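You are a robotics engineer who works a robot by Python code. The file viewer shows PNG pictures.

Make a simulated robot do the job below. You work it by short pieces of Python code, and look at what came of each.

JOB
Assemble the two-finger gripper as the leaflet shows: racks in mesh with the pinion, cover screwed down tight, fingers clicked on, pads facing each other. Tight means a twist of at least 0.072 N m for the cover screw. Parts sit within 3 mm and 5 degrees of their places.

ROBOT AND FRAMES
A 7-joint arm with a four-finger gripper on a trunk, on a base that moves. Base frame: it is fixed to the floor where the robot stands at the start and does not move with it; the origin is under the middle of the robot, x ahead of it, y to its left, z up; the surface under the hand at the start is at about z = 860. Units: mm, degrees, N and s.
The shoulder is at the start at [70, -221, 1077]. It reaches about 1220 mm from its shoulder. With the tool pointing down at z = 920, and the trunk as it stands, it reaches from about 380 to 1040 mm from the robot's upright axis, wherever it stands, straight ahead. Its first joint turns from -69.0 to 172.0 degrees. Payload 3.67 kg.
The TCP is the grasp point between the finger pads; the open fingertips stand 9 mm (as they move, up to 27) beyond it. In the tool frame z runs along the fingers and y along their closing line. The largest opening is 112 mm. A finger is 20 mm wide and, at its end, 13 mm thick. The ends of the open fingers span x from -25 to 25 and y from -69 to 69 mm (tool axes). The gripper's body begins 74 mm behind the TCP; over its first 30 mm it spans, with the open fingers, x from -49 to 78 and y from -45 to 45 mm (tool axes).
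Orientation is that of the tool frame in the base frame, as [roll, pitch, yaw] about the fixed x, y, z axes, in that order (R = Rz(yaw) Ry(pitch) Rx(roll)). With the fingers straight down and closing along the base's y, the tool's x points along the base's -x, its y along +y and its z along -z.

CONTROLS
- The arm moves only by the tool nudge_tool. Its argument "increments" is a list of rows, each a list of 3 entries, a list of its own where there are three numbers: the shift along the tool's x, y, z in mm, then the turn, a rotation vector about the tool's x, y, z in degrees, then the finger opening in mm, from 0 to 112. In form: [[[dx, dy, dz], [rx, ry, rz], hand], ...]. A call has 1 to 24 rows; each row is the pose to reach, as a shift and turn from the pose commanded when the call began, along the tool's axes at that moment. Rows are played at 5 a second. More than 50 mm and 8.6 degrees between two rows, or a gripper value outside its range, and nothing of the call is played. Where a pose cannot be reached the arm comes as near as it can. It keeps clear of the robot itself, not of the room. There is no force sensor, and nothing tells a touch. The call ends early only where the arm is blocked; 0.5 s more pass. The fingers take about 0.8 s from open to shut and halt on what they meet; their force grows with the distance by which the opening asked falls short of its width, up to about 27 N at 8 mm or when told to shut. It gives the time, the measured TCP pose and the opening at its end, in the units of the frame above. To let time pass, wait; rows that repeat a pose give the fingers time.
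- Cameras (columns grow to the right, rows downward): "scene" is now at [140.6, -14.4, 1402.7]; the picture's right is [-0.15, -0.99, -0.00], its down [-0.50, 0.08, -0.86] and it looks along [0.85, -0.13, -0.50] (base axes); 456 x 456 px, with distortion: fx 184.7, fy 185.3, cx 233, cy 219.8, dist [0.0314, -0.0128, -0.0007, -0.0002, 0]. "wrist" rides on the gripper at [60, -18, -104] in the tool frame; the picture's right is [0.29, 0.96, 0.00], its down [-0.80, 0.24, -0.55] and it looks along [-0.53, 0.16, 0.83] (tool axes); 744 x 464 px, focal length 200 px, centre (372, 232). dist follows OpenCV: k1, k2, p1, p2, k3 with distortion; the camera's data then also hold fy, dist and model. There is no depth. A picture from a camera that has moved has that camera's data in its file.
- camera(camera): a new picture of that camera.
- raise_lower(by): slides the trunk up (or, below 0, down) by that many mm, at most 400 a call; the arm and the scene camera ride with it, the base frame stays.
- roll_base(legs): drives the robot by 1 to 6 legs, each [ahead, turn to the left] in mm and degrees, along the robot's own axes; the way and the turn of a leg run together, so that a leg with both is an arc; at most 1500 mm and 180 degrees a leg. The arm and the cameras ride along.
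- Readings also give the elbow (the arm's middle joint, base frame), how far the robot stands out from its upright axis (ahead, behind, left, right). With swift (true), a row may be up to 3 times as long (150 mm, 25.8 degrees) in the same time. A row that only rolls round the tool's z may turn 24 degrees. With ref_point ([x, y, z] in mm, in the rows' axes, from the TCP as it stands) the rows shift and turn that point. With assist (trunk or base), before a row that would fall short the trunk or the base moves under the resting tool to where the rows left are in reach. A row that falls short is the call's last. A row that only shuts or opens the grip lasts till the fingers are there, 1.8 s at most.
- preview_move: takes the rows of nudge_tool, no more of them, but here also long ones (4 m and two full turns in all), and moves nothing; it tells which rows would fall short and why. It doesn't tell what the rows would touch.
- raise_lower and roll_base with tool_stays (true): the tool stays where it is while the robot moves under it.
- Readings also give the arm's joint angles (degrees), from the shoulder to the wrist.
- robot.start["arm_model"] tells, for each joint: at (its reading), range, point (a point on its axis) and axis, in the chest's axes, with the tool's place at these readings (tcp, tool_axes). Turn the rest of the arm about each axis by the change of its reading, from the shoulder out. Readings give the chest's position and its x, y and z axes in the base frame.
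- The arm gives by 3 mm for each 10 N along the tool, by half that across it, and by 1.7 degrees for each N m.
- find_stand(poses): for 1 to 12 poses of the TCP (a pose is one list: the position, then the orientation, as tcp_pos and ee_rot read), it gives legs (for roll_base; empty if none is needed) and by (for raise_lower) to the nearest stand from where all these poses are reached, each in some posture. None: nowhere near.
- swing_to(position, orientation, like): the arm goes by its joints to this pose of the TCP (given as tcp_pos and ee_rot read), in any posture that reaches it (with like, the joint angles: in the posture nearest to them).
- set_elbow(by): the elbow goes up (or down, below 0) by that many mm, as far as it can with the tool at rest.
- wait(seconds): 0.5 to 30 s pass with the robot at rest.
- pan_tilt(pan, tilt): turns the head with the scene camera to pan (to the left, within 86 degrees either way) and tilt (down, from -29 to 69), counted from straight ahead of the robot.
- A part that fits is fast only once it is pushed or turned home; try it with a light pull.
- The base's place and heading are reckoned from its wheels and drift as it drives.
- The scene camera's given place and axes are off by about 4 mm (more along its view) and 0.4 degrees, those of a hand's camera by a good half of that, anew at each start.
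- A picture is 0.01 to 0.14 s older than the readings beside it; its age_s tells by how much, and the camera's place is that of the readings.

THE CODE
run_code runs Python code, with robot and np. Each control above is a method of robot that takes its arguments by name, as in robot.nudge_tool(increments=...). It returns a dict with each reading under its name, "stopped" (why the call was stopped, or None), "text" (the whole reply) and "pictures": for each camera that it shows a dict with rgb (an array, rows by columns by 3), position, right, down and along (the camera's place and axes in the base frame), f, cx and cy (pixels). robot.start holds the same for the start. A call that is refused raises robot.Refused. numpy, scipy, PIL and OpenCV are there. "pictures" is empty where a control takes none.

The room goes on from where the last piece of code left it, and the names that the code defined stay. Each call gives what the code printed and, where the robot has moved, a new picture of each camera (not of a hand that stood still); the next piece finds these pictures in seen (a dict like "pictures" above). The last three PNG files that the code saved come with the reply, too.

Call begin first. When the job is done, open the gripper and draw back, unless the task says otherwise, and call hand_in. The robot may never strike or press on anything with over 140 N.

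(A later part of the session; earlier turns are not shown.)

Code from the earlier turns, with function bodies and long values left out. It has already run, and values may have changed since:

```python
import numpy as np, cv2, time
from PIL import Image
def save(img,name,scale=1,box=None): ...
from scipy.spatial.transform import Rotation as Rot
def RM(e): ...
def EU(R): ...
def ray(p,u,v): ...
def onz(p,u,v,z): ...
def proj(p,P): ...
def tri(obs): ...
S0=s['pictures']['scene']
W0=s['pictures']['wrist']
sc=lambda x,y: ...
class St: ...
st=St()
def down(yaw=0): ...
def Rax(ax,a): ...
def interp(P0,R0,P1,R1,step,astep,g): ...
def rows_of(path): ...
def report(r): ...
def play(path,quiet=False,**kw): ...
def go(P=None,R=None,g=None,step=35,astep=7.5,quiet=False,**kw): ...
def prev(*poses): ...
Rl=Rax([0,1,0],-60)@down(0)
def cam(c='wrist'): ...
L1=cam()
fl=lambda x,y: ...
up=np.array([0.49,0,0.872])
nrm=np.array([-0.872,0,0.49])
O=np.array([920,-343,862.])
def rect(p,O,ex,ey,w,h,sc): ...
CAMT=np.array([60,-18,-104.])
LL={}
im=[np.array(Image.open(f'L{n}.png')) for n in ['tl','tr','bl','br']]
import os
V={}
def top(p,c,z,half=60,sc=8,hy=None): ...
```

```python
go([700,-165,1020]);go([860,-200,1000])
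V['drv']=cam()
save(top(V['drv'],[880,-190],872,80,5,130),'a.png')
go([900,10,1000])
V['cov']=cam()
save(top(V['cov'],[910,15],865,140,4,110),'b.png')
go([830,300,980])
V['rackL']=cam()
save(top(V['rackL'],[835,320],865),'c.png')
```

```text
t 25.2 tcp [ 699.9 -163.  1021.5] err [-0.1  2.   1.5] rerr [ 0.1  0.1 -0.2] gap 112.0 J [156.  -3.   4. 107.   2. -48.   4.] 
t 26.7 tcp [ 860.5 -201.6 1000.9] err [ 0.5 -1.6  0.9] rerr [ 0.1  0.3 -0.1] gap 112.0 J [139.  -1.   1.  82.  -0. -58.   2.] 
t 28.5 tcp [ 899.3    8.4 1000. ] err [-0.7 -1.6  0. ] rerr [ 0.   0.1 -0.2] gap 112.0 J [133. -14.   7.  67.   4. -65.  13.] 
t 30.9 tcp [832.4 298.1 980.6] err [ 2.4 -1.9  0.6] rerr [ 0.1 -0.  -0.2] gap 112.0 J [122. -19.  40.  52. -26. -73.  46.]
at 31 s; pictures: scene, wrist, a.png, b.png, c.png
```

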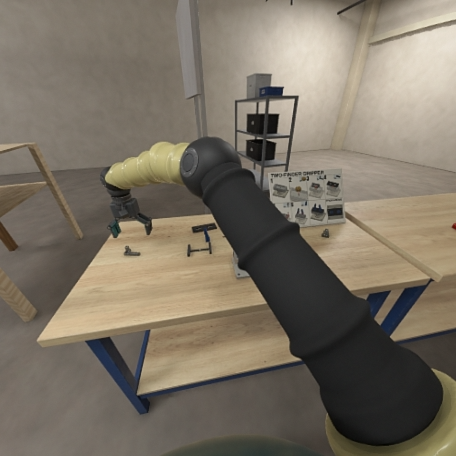

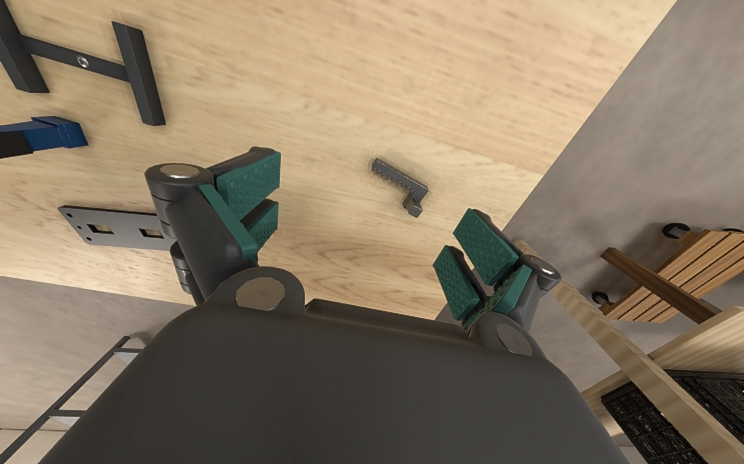

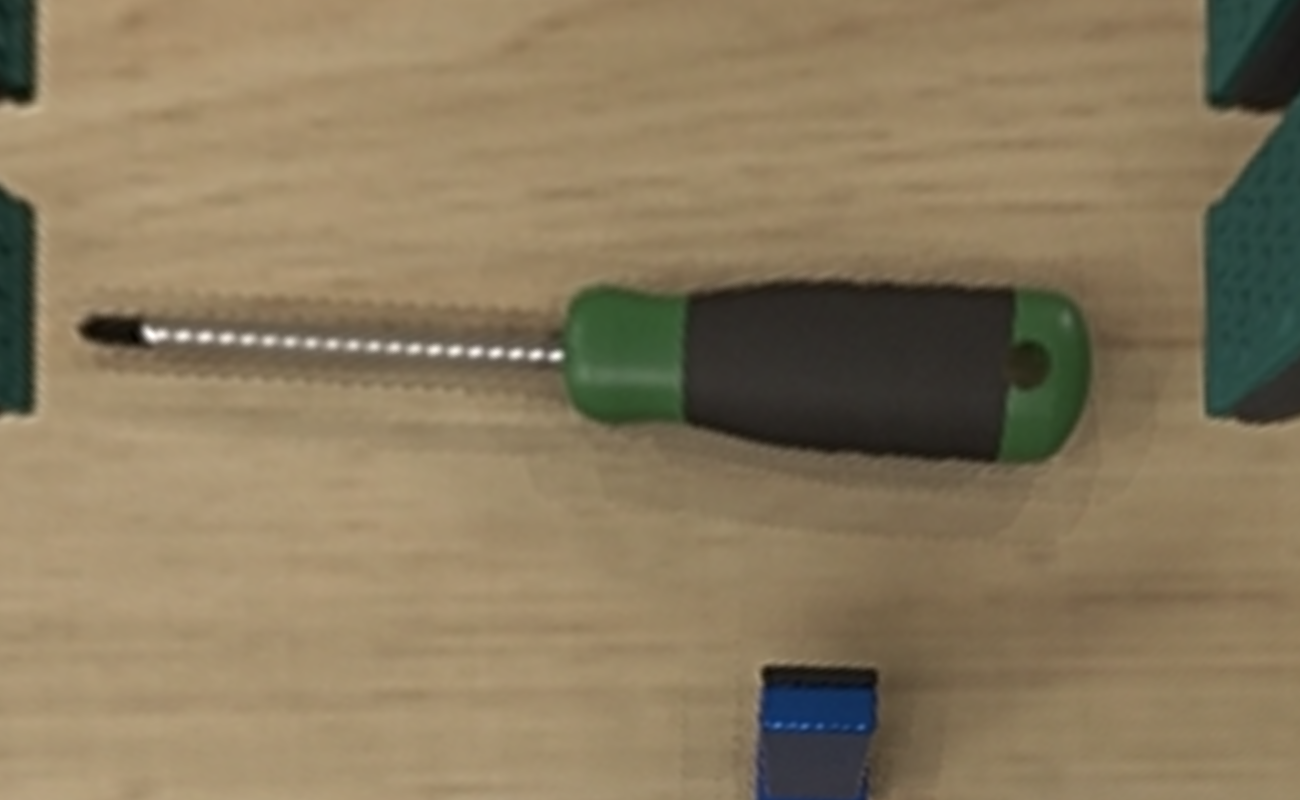

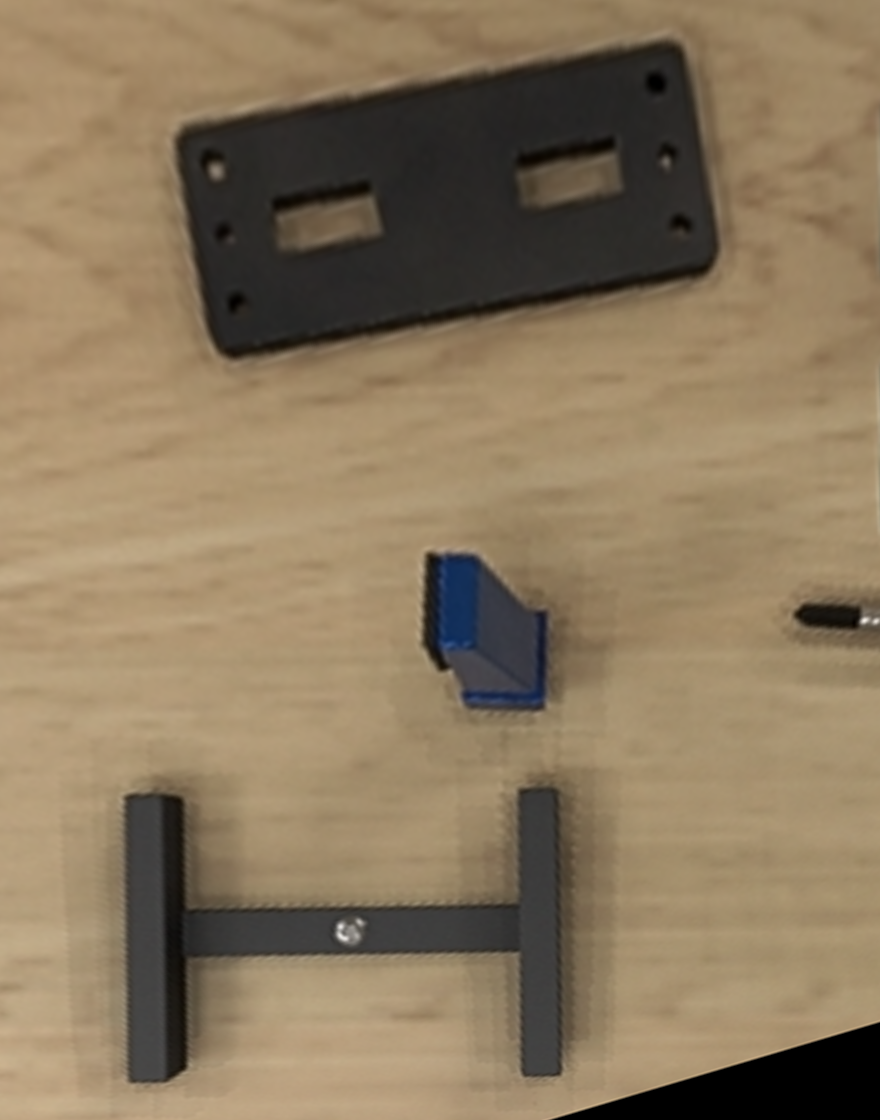

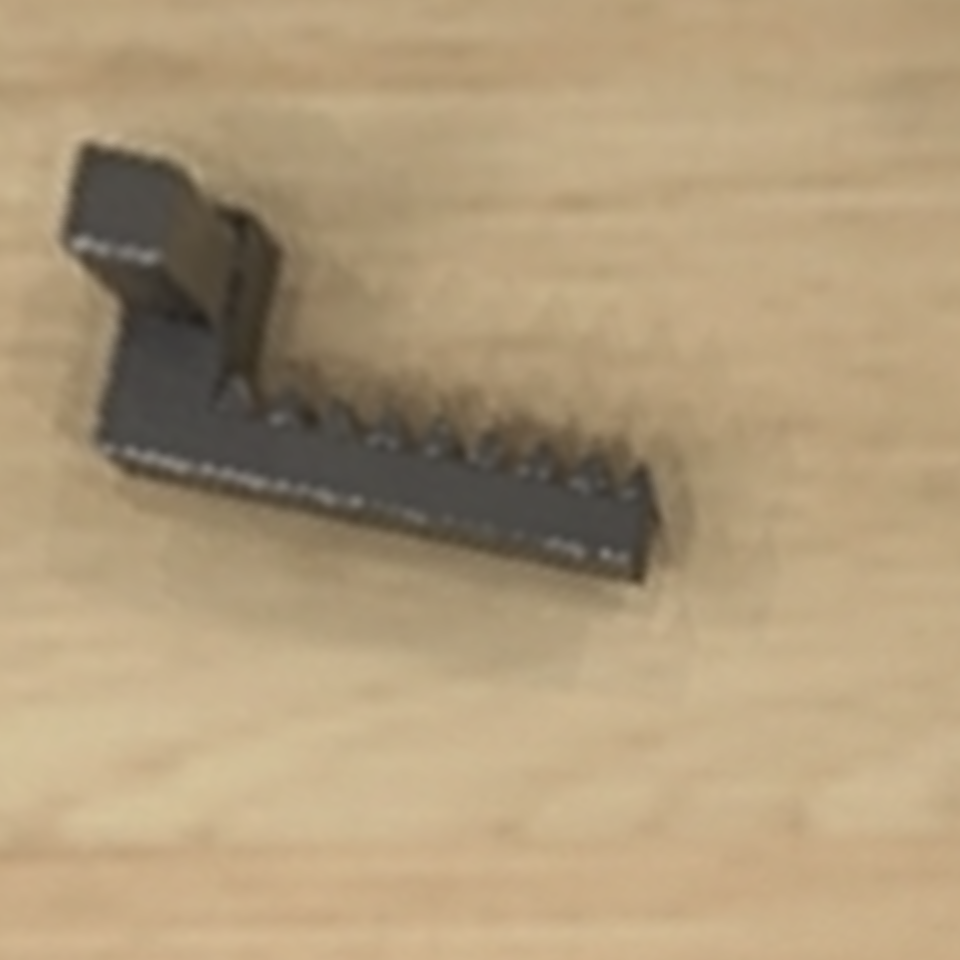

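```python
go([780,100,1050]);go([560,-165,1020])
G={}
for g in [112,80,60,45,30,15,0]:
    r=play([(st.P,st.R,g)]*3); G[g]=cam()
save(np.vstack([np.hstack([G[a]['rgb'][60:340,130:600] for a in pr]) for pr in [(80,60),(45,30),(15,0)]]),'a.png',1.7)
print(r['text'])
```

```text
t 32.9 tcp [ 779.4   99.8 1052. ] err [-0.6 -0.2  2. ] rerr [ 0.2 -0.1 -0.1] gap 112.0 J [138.   0.  39.  82. -28. -66.  44.] 
t 35.4 tcp [ 560.2 -165.6 1020.9] err [ 0.2 -0.6  0.9] rerr [ 0.3 -0.2 -0.2] gap 112.0 J [161.  25.  24. 126. -39. -51.  44.] 
t 36.2 tcp [ 560.3 -165.3 1021.1] err [ 0.3 -0.3  1.1] rerr [ 0.1 -0.1 -0.2] gap 112.0 J [161.  24.  24. 126. -39. -52.  44.] 
t 37.2 tcp [ 560.5 -165.8 1020.8] err [ 0.5 -0.8  0.8] rerr [ 0.2 -0.1 -0.2] gap 79.9 J [161.  24.  24. 126. -39. -52.  44.] 
t 38.2 tcp [ 559.9 -165.3 1021.4] err [-0.1 -0.3  1.4] rerr [ 0.2 -0.1 -0.2] gap 59.8 J [161.  24.  24. 126. -39. -52.  44.] 
t 39.2 tcp [ 560.  -165.7 1021.2] err [ 0.  -0.7  1.2] rerr [ 0.2 -0.1 -0.2] gap 45.1 J [161.  24.  24. 126. -39. -52.  44.] 
t 40.2 tcp [ 560.3 -165.1 1021. ] err [ 0.3 -0.1  1. ] rerr [ 0.2 -0.1 -0.2] gap 29.7 J [161.  24.  24. 126. -39. -52.  44.] 
t 41.2 tcp [ 560.5 -165.5 1020.8] err [ 0.5 -0.5  0.8] rerr [ 0.2 -0.  -0.2] gap 15.0 J [161.  24.  24. 126. -39. -52.  44.] 
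t 42.2 tcp [ 560.1 -165.4 1021.1] err [ 0.1 -0.4  1.1] rerr [ 0.3 -0.  -0.2] gap 0.1 J [161.  24.  24. 126. -38. -52.  44.] 
t: 42.2
tcp_pos: [560.1, -165.4, 1021.1]
ee_rot: [179.7, 0.0, 179.8]
finger_gap: 0.1
joint angles: [160.7, 24.5, 24.1, 126.0, -38.5, -51.6, 43.9]
elbow: [259.5, -423.5, 1519.0]
joints allow a turn about the tool's z of: [150.0, -240.0]
trunk travel left (down, up): [-525.0, 315.0]
robot x, y, heading: [1.7, -6.2, 0.4]
stands out: [629.0, 280.0, 300.0, 513.0]
chest position: [0.1, -0.0, 1077.0]
chest axes: [[1.0, 0.0, -0.0002], [0.0, 1.0, 0.0004], [0.0002, -0.0004, 1.0]]
head pan, tilt: [-8.8, 30.1]
at 42 s; pictures: scene, wrist, a.png
```

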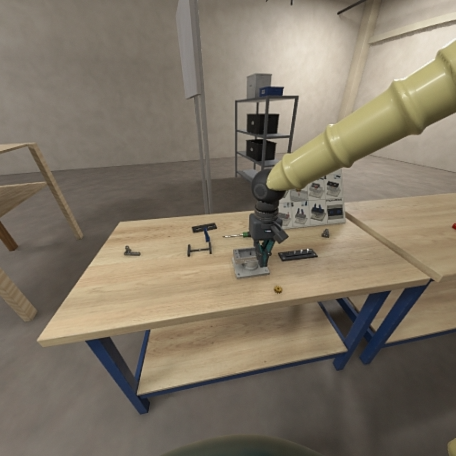

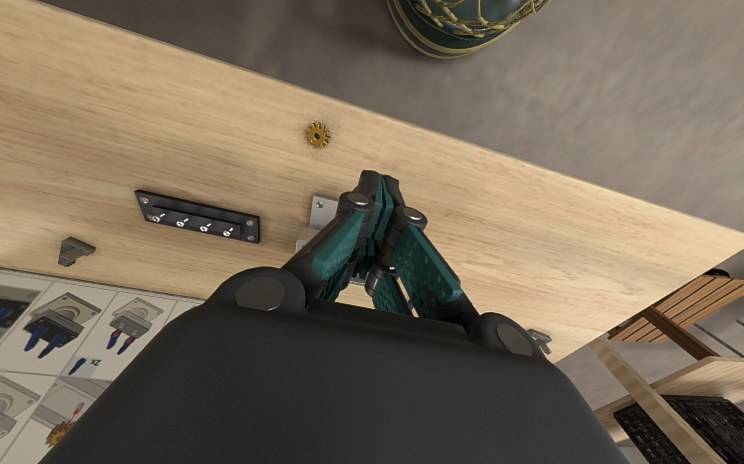

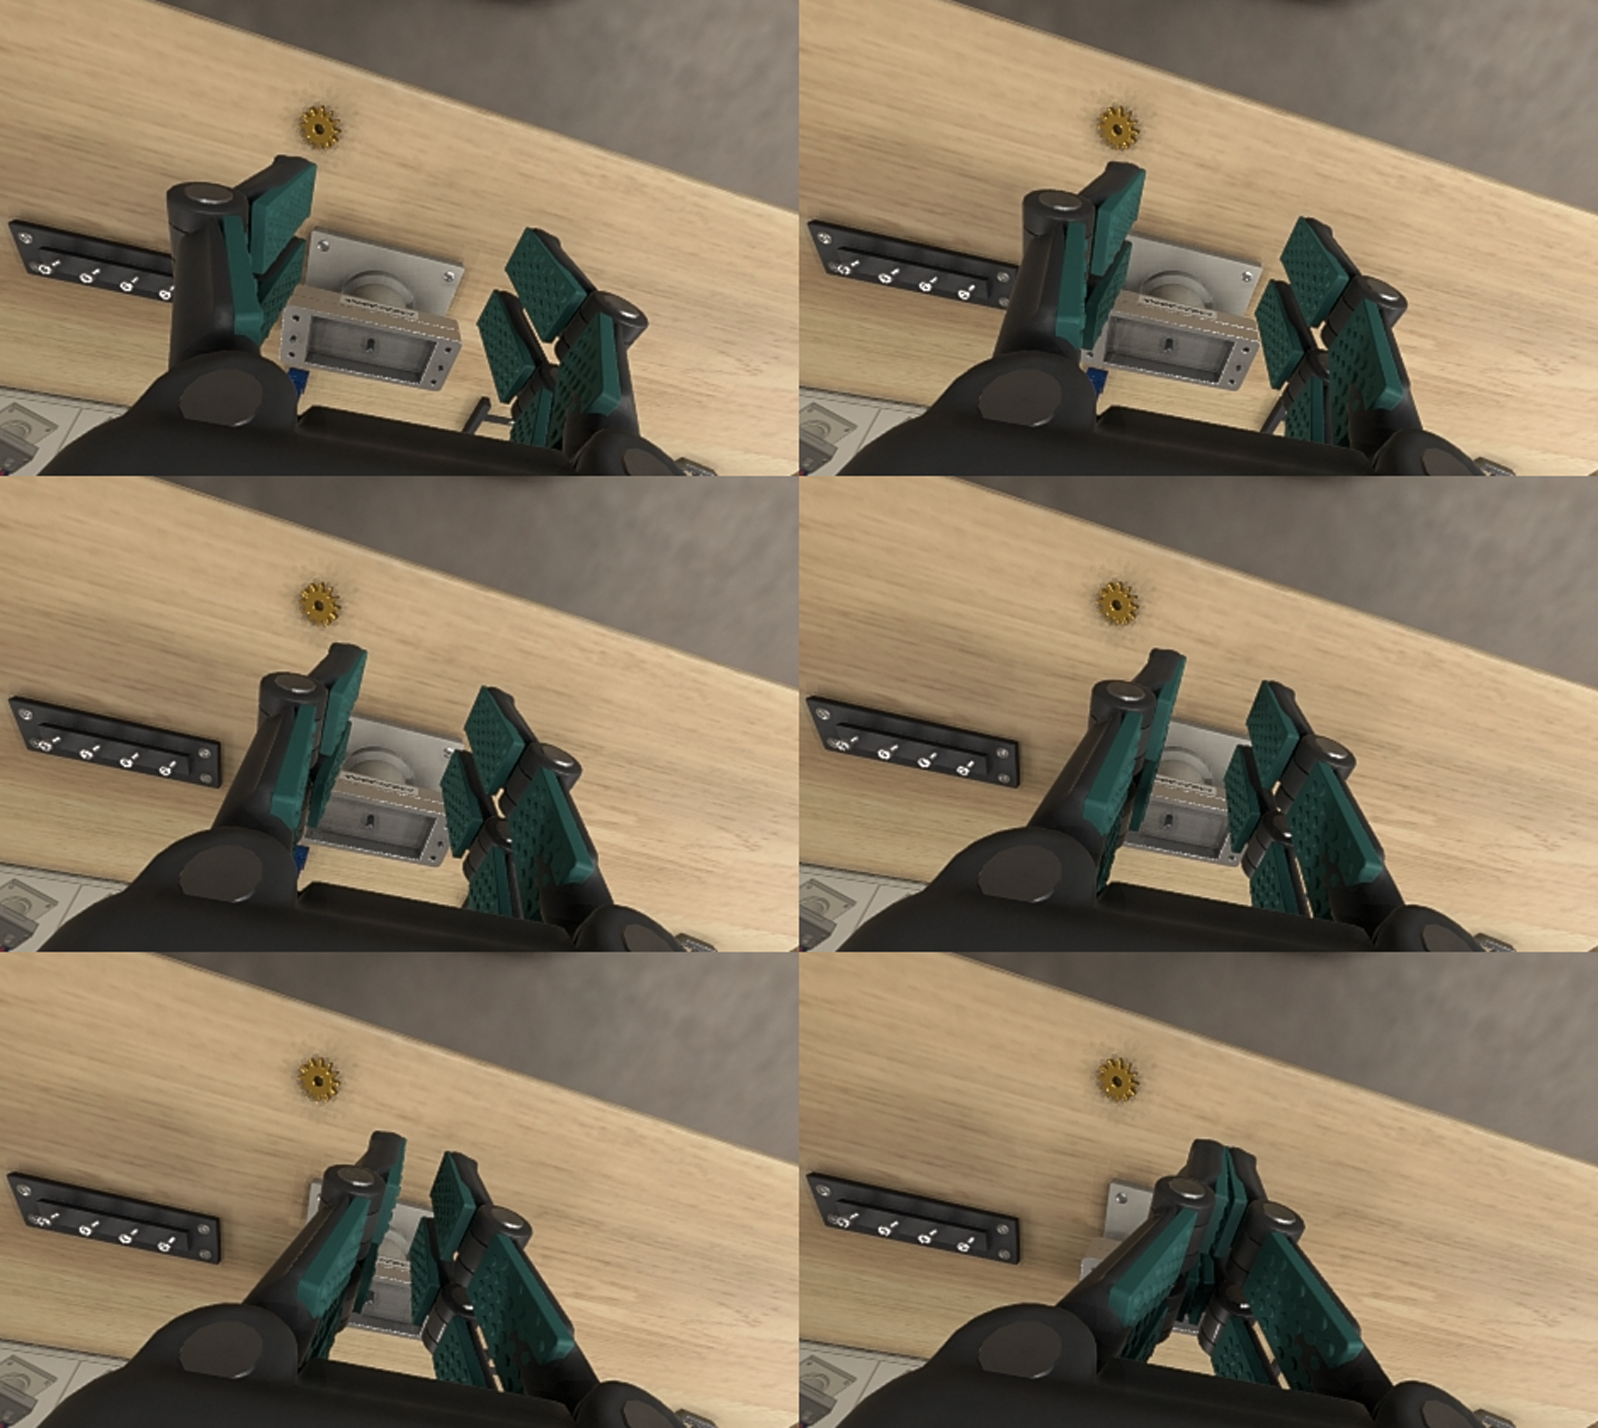

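```python
print(st.last['pictures'].keys())
def snap():
    r=robot.camera(camera='wrist'); p=dict(r['pictures']['wrist'])
    p['P']=np.array(r.get('tcp_pos',st.last['tcp_pos']),float); p['R']=RM(r.get('ee_rot',st.last['ee_rot'])); p['g']=r.get('finger_gap',st.last['finger_gap']); p['Pc']=st.P.copy(); p['Rc']=st.R.copy()
    return p
print(robot.camera(camera='wrist').keys())
go(g=112)
HC=np.array([678,-163,930.])
CAL=[]
def about(yaw,tilt,h,off=0):
    R=down(yaw)@Rax([0,1,0],tilt)
    return HC-R@np.array([off,0,h]),R
for yaw,tilt,h,off in [(0,0,100,0),(0,0,50,15),(45,0,50,15),(90,0,50,15),(135,0,50,15),(170,0,50,15),(170,0,100,-20),(90,0,100,0),(0,20,60,20),(0,-20,60,20),(-45,0,50,15),(-90,0,50,15),(-90,0,90,-10),(-45,0,80,40),(0,0,50,-10)]:
    P,R=about(yaw,tilt,h,off)
    go(P,R); CAL.append(snap())
save(np.vstack([np.hstack([top(p,HC,930,70,2,80) for p in CAL[i:i+5]]) for i in (0,5,10)]),'a.png')
```

```text
dict_keys([])
dict_keys(['stopped', 'text', 'taken', 'pictures'])
t 43.6 tcp [ 560.4 -165.5 1020.6] err [ 0.4 -0.5  0.6] rerr [-0.2  0.3 -0.1] gap 112.1 J [161.  24.  24. 126. -38. -52.  44.] 
t 44.8 tcp [ 678.2 -162.  1032.1] err [0.2 1.  2.1] rerr [-0.2  0.4 -0.2] gap 112.1 J [151.  22.  26. 110. -37. -58.  38.] 
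t 45.7 tcp [ 692.1 -161.9  982. ] err [-0.9  1.1  2. ] rerr [-0.3  0.2 -0.2] gap 112.1 J [147.  21.  25. 109. -39. -53.  39.] 
t 47.2 tcp [ 689.2 -153.4  981.5] err [ 0.59 -1.01  1.5 ] rerr [ 0.    0.14 -0.2 ] gap 112.1 J [142.  27.  34. 110. -49. -59.   2.] 
t 48.8 tcp [ 677.4 -149.2  980.8] err [-0.6 -1.2  0.8] rerr [ 0.1 -0.  -0.1] gap 112.1 J [138.  33.  42. 111. -56. -64. -37.] 
t 50.3 tcp [ 667.9 -155.2  981.3] err [ 0.51 -2.81  1.3 ] rerr [ 0.07 -0.07  0.1 ] gap 112.1 J [134.  38.  49. 113. -62. -69. -78.] 
t 51.8 tcp [ 663.3 -161.4  981.4] err [ 0.07 -1.    1.4 ] rerr [ 0.2  -0.03 -0.1 ] gap 112.1 J [ 131.   41.   54.  114.  -65.  -73. -111.] 
t 52.5 tcp [ 697.2 -167.1 1031.9] err [-0.5  -0.63  1.9 ] rerr [ 0.21  0.06 -0.3 ] gap 112.1 J [ 132.   40.   55.  107.  -61.  -77. -115.] 
t 55.2 tcp [ 677.8 -163.2 1030.8] err [-0.2 -0.2  0.8] rerr [ 0.  -0.  -0.1] gap 112.1 J [142.  34.  43. 110. -53. -68. -40.] 
t 58.4 tcp [ 717.5 -163.9  980.5] err [ 0.18 -0.9   0.96] rerr [-0.  -0.1 -0.3] gap 112.1 J [138.  18.  26.  94. -25. -74.  27.] 
t 60.1 tcp [ 676.1 -163.9  994.3] err [-0.17 -0.9   1.08] rerr [ 0.28 -0.   -0.3 ] gap 112.1 J [158.  12.  15. 122. -47. -26.  48.] 
t 61.9 tcp [ 689.3 -174.9  980.7] err [ 0.69 -1.29  0.7 ] rerr [0.07 0.07 0.1 ] gap 112.1 J [152.  10.  14. 110. -22. -46.  68.] 
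t 63.8 tcp [ 676.7 -180.2  980.7] err [-1.3 -2.2  0.7] rerr [-0.2  0.1 -0.1] gap 112.1 J [154.   1.   6. 112.  -5. -43.  98.] 
t 64.7 tcp [ 678.5 -154.6 1020. ] err [ 0.5 -1.6  0. ] rerr [ 0.   0.1 -0.1] gap 112.1 J [157.   0.   8. 110.  -4. -47. 100.] 
t 66.3 tcp [ 705.6 -191.7 1009.4] err [-0.68 -0.42 -0.6 ] rerr [0.07 0.21 0.  ] gap 112.1 J [152.  12.  13. 107. -21. -50.  66.] 
t 67.8 tcp [ 668.1 -164.5  981.6] err [ 0.1 -1.5  1.6] rerr [-0.3 -0.2  0.1] gap 112.1 J [150.  19.  22. 113. -36. -50.  37.]
at 68 s; pictures: scene, wrist, a.png
```

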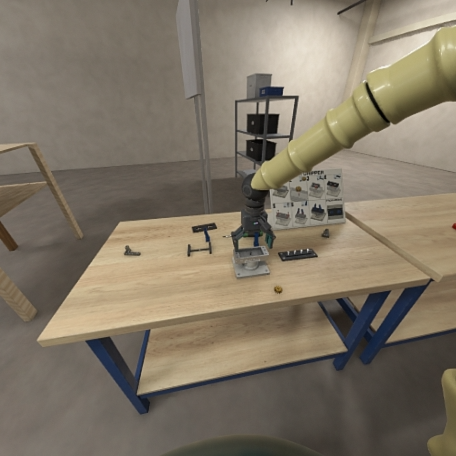

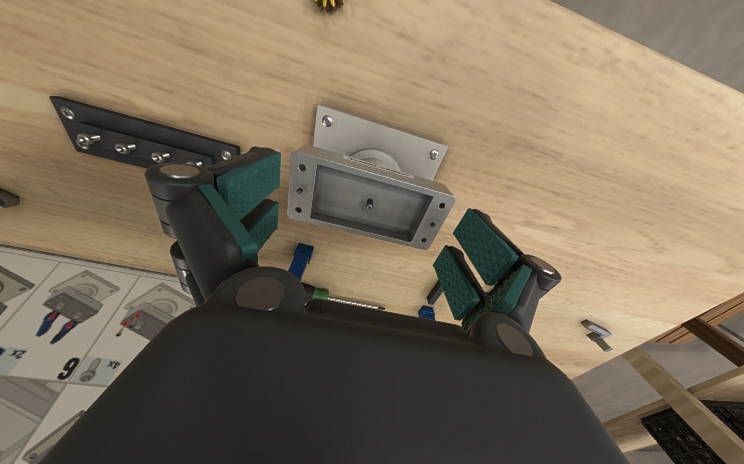

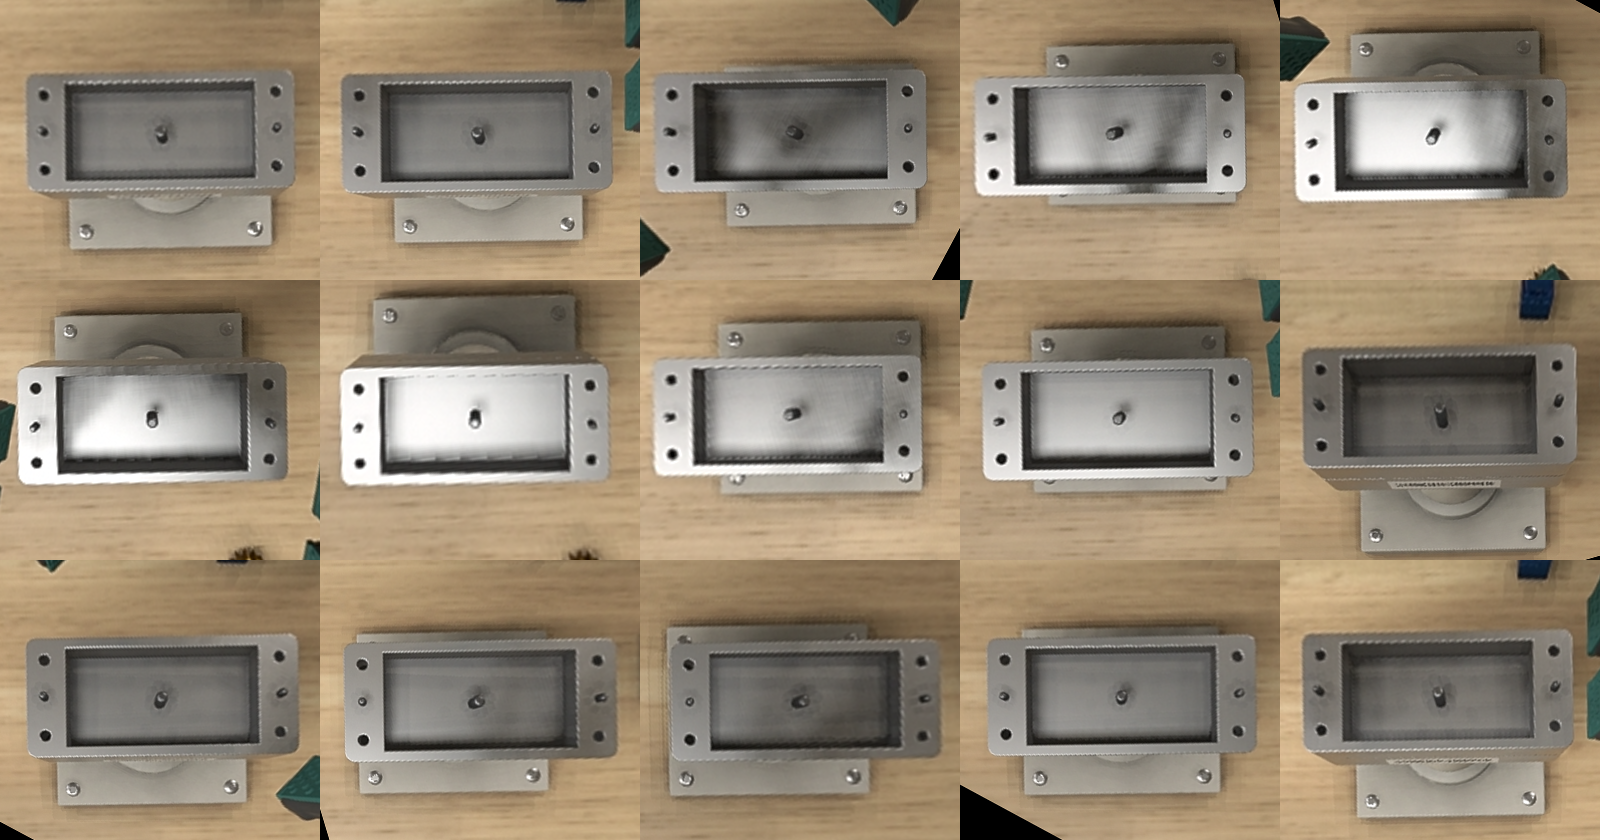

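```python
from scipy.optimize import least_squares
from scipy import ndimage as ndi
def camR(p): return np.stack([p['right'],p['down'],p['along']],1)
Ts=np.array([p['R'].T@(p['position']-p['P']) for p in CAL]); Rs=Rot.from_matrix([p['R'].T@camR(p) for p in CAL])
T0=Ts.mean(0); RC0=Rs.mean().as_matrix(); print(T0,Ts.std(0),RC0, np.degrees((Rs*Rs.mean().inv()).as_rotvec()).std(0))
def blob(p,c,half=7,sc=8,rmax=3.6,dark=True):
    c=np.array(c,float)
    im=top(p,c,c[2],half,sc).astype(float).mean(2)
    if not dark: im=255-im
    sm=ndi.gaussian_filter(im,sc*1.2); i,j=np.unravel_index(sm.argmin(),sm.shape)
    yy,xx=np.mgrid[:im.shape[0],:im.shape[1]]
    for _ in range(3):
        r=np.hypot(yy-i,xx-j)/sc
        lo=np.percentile(im[r<1.5],70); hi=np.median(im[(r>rmax)&(r<rmax+1.2)])
        w=np.clip((hi-im)/(hi-lo),0,1); w=np.clip((w-0.3)/0.4,0,1)*(r<rmax)
        i=(w*yy).sum()/w.sum(); j=(w*xx).sum()/w.sum()
    return np.array([c[0]+half-(i+.5)/sc,c[1]+half-(j+.5)/sc,c[2]]), 2*np.sqrt(w.sum()/np.pi)/sc
H0=np.array([[699,-105,930],[701,-221.5,930],[662,-105.5,930],[664,-222,930.]])
OBS=[]
for k,p in enumerate(CAL):
    out=[]
    for j in range(4):
        X,d=blob(p,H0[j],half=9); OBS.append((k,j,proj(p,X)[0])); out+=[X[0],X[1],d]
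    print(k,np.array(out))
def fixcam(p,x,useP=True):
    q=dict(p); Rn=camR(p)@RC0.T; Pn=p['position']-Rn@T0   # tool pose as the picture has it
    Rc=Rn@Rot.from_rotvec(np.radians(x[3:6])).as_matrix()@RC0
    q['position']=Pn+Rn@(T0+x[:3]); q['right'],q['down'],q['along']=Rc.T; q['f']=200.4*(1+x[6]/100)
    return q
def res(x,fw):
    Q=[fixcam(p,x) for p in CAL]; H=x[7:].reshape(4,3)
    return np.concatenate([proj(Q[k],H[j])[0]-uv for k,j,uv in OBS]+[[x[6]*fw]])
for fw in (100,0.01):
    so=least_squares(res,np.r_[np.zeros(7),H0.ravel()],args=(fw,),loss='soft_l1',f_scale=0.5)
    print(so.x[:7],so.x[7:].reshape(4,3),so.fun.std())
    print(so.fun[:-1].reshape(-1,4,2).mean(1).T)
```

```text
[  60.28  -18.57 -104.02] [0.82 0.95 0.87] [[ 0.29 -0.8  -0.53]
 [ 0.96  0.24  0.16]
 [-0.   -0.55  0.83]] [0.07 0.08 0.07]
0 [ 700.18 -104.9     4.86  702.19 -220.73    5.02  662.91 -105.51    4.9   664.96 -221.28    5.21]
1 [ 699.94 -102.65    5.06  701.75 -219.52    5.26  662.37 -103.12    5.23  664.19 -219.9     5.45]
2 [ 700.44  -99.07    5.17  702.32 -216.61    5.43  660.68 -112.39    6.02  664.53 -217.19    5.47]
3 [ 700.72 -111.88    6.03  700.15 -216.16    5.41  659.15 -112.53    5.86  662.61 -216.77    5.68]
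4 [ 698.09 -111.99    5.88  697.53 -216.76    5.69  656.14 -112.6     5.51  659.81 -217.37    5.62]
5 [ 696.44 -112.55    5.03  695.74 -217.05    5.36  666.84 -113.03    5.12  658.43 -217.62    5.34]
6 [ 693.28 -102.37    5.14  695.23 -218.06    5.22  656.2  -103.02    4.94  658.08 -218.66    5.01]
7 [ 700.23 -111.62    6.29  699.63 -214.69    5.05  659.28 -112.28    6.14  662.53 -215.23    5.26]
8 [ 695.95 -103.22    5.31  697.95 -219.86    5.48  658.47 -103.79    5.41  660.44 -220.48    5.54]
9 [ 702.98 -103.31    4.95  705.13 -221.6     5.27  664.9  -103.79    5.08  667.02 -222.05    5.36]
10 [ 697.72 -105.08    5.33  699.75 -222.66    5.2   660.03 -105.76    5.4   662.07 -223.14    5.25]
11 [ 695.6  -104.06    5.47  697.66 -221.71    5.12  657.83 -104.69    5.56  659.79 -222.3     5.24]
12 [ 695.48 -107.39    5.25  697.23 -223.57    4.82  658.07 -107.97    5.37  659.85 -224.21    4.94]
13 [ 697.93 -105.47    5.23  699.67 -221.56    5.11  660.72 -106.02    5.36  662.33 -221.91    5.28]
14 [ 700.22 -103.15    4.9   702.46 -219.92    5.37  662.81 -103.72    5.09  664.97 -220.43    5.29]
[-0.44  2.51 -4.89  0.36  0.62  0.15 -0.  ] [[ 696.78 -104.54  937.76]
 [ 698.03 -217.37  939.38]
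 [ 660.02 -105.05  937.52]
 [ 661.72 -217.81  939.48]] 3.325865704018393
[[ 1.14 -1.07  0.62 -0.75 -5.48 -6.4  -0.39 -0.52 -0.59  0.77  0.35  0.16  1.03  0.03 -0.38]
 [-0.03 -0.83  0.28  4.93  2.85  2.22 -0.08  3.73  0.18  0.65  0.31  1.8  -0.69 -0.52 -0.21]]
[-0.76  2.54 -4.07  0.32  0.56  0.14 -0.72] [[ 696.78 -104.41  937.76]
 [ 698.02 -217.39  939.43]
 [ 659.98 -104.97  937.5 ]
 [ 661.69 -217.85  939.45]] 3.3346741326012306
[[ 1.12 -1.09  0.59 -0.72 -5.48 -6.49 -0.45 -0.53 -0.62  0.75  0.4   0.16  1.01  0.05 -0.39]
 [ 0.01 -0.83  0.23  4.89  2.9   2.27 -0.05  3.78  0.21  0.67  0.27  1.64 -0.75 -0.52 -0.24]]
at 68 s; pictures: none, as the robot has not moved
```

```python
r=robot.camera(camera='wrist'); print(r['text'],r['taken'])
bad={(2,2),(3,0),(3,2),(4,0),(4,2),(5,0),(5,2),(7,0),(7,2)}
OBS=[o for o in OBS if (o[0],o[1]) not in bad]
def mk(p,x,src):
    q=dict(p)
    if src=='pic': Rn=camR(p)@RC0.T; Pn=p['position']-Rn@T0
    elif src=='read': Rn,Pn=p['R'],p['P']
    elif src=='cmd': Rn,Pn=p['Rc'],p['Pc']
    elif src=='avg':
        R1=camR(p)@RC0.T; P1=p['position']-R1@T0
        Pn=(P1+p['P'])/2; Rn=Rot.from_matrix([R1,p['R']]).mean().as_matrix()
    Rc=Rn@Rot.from_rotvec(np.radians(x[3:6])).as_matrix()@RC0
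    q['position']=Pn+Rn@(T0+x[:3]); q['right'],q['down'],q['along']=Rc.T; q['f']=200.4*(1+x[6]/100)
    return q
def res(x,fw,src):
    Q=[mk(p,x,src) for p in CAL]; H=x[7:].reshape(4,3)
    return np.concatenate([proj(Q[k],H[j])[0]-uv for k,j,uv in OBS]+[[x[6]*fw]])
for src in ['pic','read','cmd','avg']:
  for fw in (100,0.01):
    so=least_squares(res,np.r_[np.zeros(7),H0.ravel()],args=(fw,src))
    print(src,so.x[:7],so.x[7:].reshape(4,3).mean(0),so.fun.std())
for p in CAL:
    R1=camR(p)@RC0.T; P1=p['position']-R1@T0
    print(P1-p['Pc'],p['P']-p['Pc'])
```

```text
taken 
pic [-0.57  2.08 -4.81 -0.01  0.85  0.65 -0.  ] [ 679.   -160.91  938.39] 0.7909314335708124
pic [-0.78  2.11 -3.95 -0.06  0.73  0.66 -0.93] [ 678.97 -160.91  938.41] 0.7870262301953964
read [-0.    3.43  2.32  0.7   0.17 -0.5   0.  ] [ 678.5  -161.69  936.14] 0.7164517007139678
read [ 0.29  3.42  1.05  0.78  0.37 -0.49  1.44] [ 678.56 -161.69  936.09] 0.7063050516217821
cmd [ 1.19  2.11 -1.84  0.08  0.11  0.19 -0.  ] [ 678.91 -160.36  935.88] 0.709859811209761
cmd [ 0.94  2.12 -0.79  0.01 -0.05  0.19 -1.14] [ 678.86 -160.36  935.91] 0.7031896386674901
avg [-0.37  2.82 -0.87  0.35  0.51  0.08  0.  ] [ 678.76 -161.31  937.24] 0.525859829062061
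avg [-0.31  2.81 -1.14  0.37  0.55  0.08  0.29] [ 678.77 -161.3   937.23] 0.5253120209391471
[ 0.54 -0.88  1.76] [0.2 1.  2.1]
[-0.5   1.29  1.37] [-0.9  1.1  2. ]
[0.34 0.96 2.01] [ 0.59 -1.01  1.5 ]
[ 0.86 -1.44  0.55] [-0.6 -1.2  0.8]
[ 0.91 -1.4   1.45] [ 0.51 -2.81  1.3 ]
[-0.31 -1.05 -0.3 ] [ 0.07 -1.    1.4 ]
[-0.21 -1.45  0.81] [-0.5  -0.63  1.9 ]
[0.13 0.29 0.9 ] [-0.2 -0.2  0.8]
[-0.74 -0.32  1.98] [ 0.18 -0.9   0.96]
[-0.43 -1.27  2.03] [-0.17 -0.9   1.08]
[ 0.62 -1.17  1.95] [ 0.69 -1.29  0.7 ]
[-0.77 -0.05  1.54] [-1.3 -2.2  0.7]
[ 0.32 -0.82  1.12] [ 0.5 -1.6  0. ]
[ 0.61 -1.07 -0.86] [-0.68 -0.42 -0.6 ]
[ 0.06 -0.26  0.22] [ 0.1 -1.5  1.6]
at 68 s; pictures: none, as the robot has not moved
```

```python
so=least_squares(res,np.r_[np.zeros(7),H0.ravel()],args=(100,'avg')); XH=so.x[:7].copy(); HOLES=so.x[7:].reshape(4,3).copy()
Q=[mk(p,XH,'avg') for p in CAL]
# gripper mask (open)
stack=np.array([p['rgb'] for p in CAL]).astype(float)
med=np.median(stack,0); gm=((med[...,0]-med[...,2]<22)&(med.mean(2)<100))|((med[...,1]>med[...,0]))
gm[:135]=False
gm=ndi.binary_dilation(ndi.binary_fill_holes(ndi.binary_closing(gm,iterations=3)),iterations=6)
def tabletop(q,z=860,sc=1.5):
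    im=top(q,[700,-160],z,200,sc,330)
    m=dict(q); m['rgb']=np.repeat((~gm)[...,None].astype(np.uint8)*255,3,2); mm=top(m,[700,-160],z,200,sc,330)[...,0]>250
    f=im.astype(np.float32); wood=(f[...,0]-f[...,2]>35)&(f[...,0]>f[...,1])&(f[...,0]>90)
    g=f.mean(2); g=ndi.gaussian_filter(g,1.2)-ndi.gaussian_filter(g,5)
    return g.astype(np.float32),ndi.binary_erosion(mm&wood,iterations=6)
TT=[tabletop(q) for q in Q]
pts=[];TOBS=[];hw=24;sr=9
for i in range(40,560,36):
  for j in range(40,950,36):
    ok=[k for k in range(len(Q)) if TT[k][1][i-hw:i+hw+1,j-hw:j+hw+1].all()]
    if len(ok)<4: continue
    X=np.array([900-(i+.5)/1.5,170-(j+.5)/1.5,860])
    ref=min(ok,key=lambda k:np.linalg.norm(Q[k]['position']-X))
    tp=TT[ref][0][i-hw:i+hw+1,j-hw:j+hw+1]; oo=[]
    for k in ok:
        cc=cv2.matchTemplate(TT[k][0][i-hw-sr:i+hw+1+sr,j-hw-sr:j+hw+1+sr],tp,cv2.TM_CCOEFF_NORMED)
        a,b=np.unravel_index(cc.argmax(),cc.shape)
        if cc.max()<0.75 or min(a,b)==0 or max(a,b)==2*sr: continue
        da=(cc[a-1,b]-cc[a+1,b])/2/(cc[a-1,b]+cc[a+1,b]-2*cc[a,b]); db=(cc[a,b-1]-cc[a,b+1])/2/(cc[a,b-1]+cc[a,b+1]-2*cc[a,b])
        oo.append((k,proj(Q[k],X-np.array([a+da-sr,b+db-sr,0])/1.5)[0]))
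    if len(oo)>=4:
        TOBS+=[(k,len(pts),uv) for k,uv in oo]; pts.append(X)
print(len(pts),len(TOBS),np.bincount([o[0] for o in TOBS]))
pts=np.array(pts); NV=len(CAL); NP=len(pts)
def avgpose(p):
    R1=camR(p)@RC0.T; P1=p['position']-R1@T0
    return (P1+p['P'])/2, Rot.from_matrix([R1,p['R']]).mean().as_matrix()
AP=[avgpose(p) for p in CAL]; APp=np.array([a[0] for a in AP]); APr=np.array([a[1] for a in AP])
ok_=np.array([o[0] for o in OBS]+[o[0] for o in TOBS]); oj=np.array([o[1] for o in OBS]+[o[1]+4 for o in TOBS]); ouv=np.array([o[2] for o in OBS]+[o[2] for o in TOBS])
ow=np.r_[np.full(len(OBS),1/0.15),np.full(len(TOBS),1/0.35)]
def unpack(x):
    he=x[:9]; zt=x[9]; H=x[10:22].reshape(4,3); dv=x[22:22+6*NV].reshape(NV,6); pp=x[22+6*NV:].reshape(NP,2)
    return he,zt,H,dv,pp
def resb(x):
    he,zt,H,dv,pp=unpack(x)
    Rt=Rot.from_rotvec(np.radians(dv[:,3:])).as_matrix()@APr; Pt=APp+dv[:,:3]
    Rc=Rt@Rot.from_rotvec(np.radians(he[3:6])).as_matrix()@RC0; Pc=Pt+Rt@(T0+he[:3])
    X=np.vstack([H,np.c_[pp,np.full(NP,zt)]])
    c=np.einsum('nij,ni->nj',Rc[ok_],X[oj]-Pc[ok_]); uv=np.array([372,232])+he[7:9]+200.4*(1+he[6]/100)*c[:,:2]/c[:,2:]
    e=((uv-ouv)*ow[:,None]).ravel(); e=e/(1+(e/2)**2)**0.25
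    return np.r_[e,(dv/[.45,.45,.45,.06,.06,.06]).ravel(),he[:3]/2.5,he[6]/1,he[7:9]/1]
x0=np.r_[XH,0,0,860,HOLES.ravel(),np.zeros(6*NV),pts[:,:2].ravel()]
t0=time.time(); sb=least_squares(resb,x0,max_nfev=15); print(time.time()-t0)
he,zt,H,dv,pp=unpack(sb.x); cov=np.linalg.inv(sb.jac.T@sb.jac); print(he,zt,H); print(np.sqrt(np.diag(cov))[:13]); print(sb.fun[:2*len(OBS)].std(),sb.fun[2*len(OBS):2*len(ok_)].std())
print('true-avg',dv.std(0)); tc=np.array([APp[k]+dv[k,:3]-CAL[k]['Pc'] for k in range(NV)]); print('true-cmd',tc.mean(0),tc.std(0)); print(tc)
```

```text
170 1038 [116  97  46  45  52  62  73  84 111  64  39  43  58  42 106]
3.6282968521118164
[ 0.75  1.56  0.08  0.1   0.18  0.06 -0.07 -0.53 -0.69] 860.9842541050276 [[ 695.86 -105.2   937.25]
 [ 697.65 -216.97  937.3 ]
 [ 659.94 -105.73  937.23]
 [ 661.72 -217.5   937.26]]
[0.3  0.2  1.11 0.02 0.06 0.12 0.14 0.06 0.22 0.99 0.2  0.31 0.88]
0.2654577158892907 0.21101199049311234
true-avg [0.33 0.5  0.21 0.04 0.04 0.04]
true-cmd [-0.   -0.74  1.09] [0.45 0.54 0.54]
[[ 0.07 -0.24  1.63]
 [-0.59  0.39  1.71]
 [-0.27 -0.29  1.47]
 [ 0.15 -1.51  0.87]
 [ 0.35 -1.29  1.35]
 [-0.14 -1.47  0.93]
 [-0.64 -0.41  0.93]
 [-0.11 -0.47  0.97]
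 [-0.01 -0.81  1.46]
 [-0.06 -0.65  1.64]
 [ 1.2  -1.15  1.48]
 [-0.54 -1.5   0.95]
 [ 0.37 -0.25  0.66]
 [-0.15 -0.75 -0.48]
 [ 0.32 -0.7   0.83]]
at 68 s; pictures: none, as the robot has not moved
```

```python
def resb2(x): return np.r_[resb(x),x[6]*100,(x[7:9]+0.5)*100,(x[9]-860)/0.7]
sb=least_squares(resb2,sb.x,max_nfev=15); he,zt,H,dv,pp=unpack(sb.x); print(he,zt,H)
TC=T0+he[:3]; RCC=Rot.from_rotvec(np.radians(he[3:6])).as_matrix()@RC0; ZT=zt; HOLES=H.copy()
def setpose(p,P,R):
    q=dict(p); q['TP']=np.array(P,float); q['TR']=R; q['position']=P+R@TC; q['right'],q['down'],q['along']=(R@RCC).T; q['cx']=371.5; q['cy']=231.5; q['f']=200.4
    return q
QC=[setpose(p,APp[k]+dv[k,:3],Rot.from_rotvec(np.radians(dv[k,3:])).as_matrix()@APr[k]) for k,p in enumerate(CAL)]
HO=HOLES.mean(0); d=(HOLES[0]+HOLES[2]-HOLES[1]-HOLES[3])/2; HYAW=np.degrees(np.arctan2(-d[0],d[1])); RH=Rax([0,0,1],HYAW)
print(HO,HYAW,(HOLES-HO)@RH)
def hw_(a,b,z=0): return HO+RH@np.array([a,b,z],float)
def htop(q,z=0,ha=35,hb=72,sc=10,c=(0,0),grid=None):
    im=rect(q,hw_(c[0]+ha,c[1]+hb,z),-RH[:,1],-RH[:,0],2*hb,2*ha,sc)
    return im
def gridim(im,ha,hb,sc,c=(0,0),step=10,col=(255,0,0)):
    im=im.copy()
    for a in np.arange(np.ceil((c[0]-ha)/step)*step,c[0]+ha,step):
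        y=int(round((c[0]+ha-a)*sc)); cv2.line(im,(0,y),(12,y),col,1); cv2.putText(im,'%g'%a,(14,y+4),0,0.4,col,1)
        for b in np.arange(np.ceil((c[1]-hb)/step)*step,c[1]+hb,step):
            x=int(round((c[1]+hb-b)*sc)); cv2.circle(im,(x,y),1,col,-1)
    for b in np.arange(np.ceil((c[1]-hb)/step)*step,c[1]+hb,step):
        x=int(round((c[1]+hb-b)*sc)); cv2.line(im,(x,0),(x,12),col,1); cv2.putText(im,'%g'%b,(x-10,24),0,0.4,col,1)
    return im
avg=np.mean([htop(q).astype(float) for q in QC],0).astype(np.uint8)
save(np.vstack([gridim(avg,35,72,10),gridim(htop(QC[9]),35,72,10)]),'a.png')
save(np.vstack([gridim(htop(QC[k]),35,72,10) for k in (5,8)]),'b.png')
print([ (RH.T@(QC[k]['position']-HO)) for k in (9,5,8)])
```

```text
[ 0.86  1.54  0.34  0.08  0.14  0.06  0.   -0.5  -0.5 ] 860.3705390173711 [[ 695.87 -105.14  936.66]
 [ 697.67 -217.02  936.71]
 [ 659.91 -105.67  936.65]
 [ 661.7  -217.55  936.67]]
[ 678.79 -161.34  936.67] 0.9183738682181476 [[ 17.98  55.92  -0.01]
 [ 17.98 -55.97   0.04]
 [-17.98  55.97  -0.02]
 [-17.98 -55.92  -0.01]]
[array([-96.12, -17.59, 134.53]), array([ 47.43,   4.39, 147.99]), array([ 16.12, -19.39, 162.61])]
at 68 s; pictures: a.png, b.png
```

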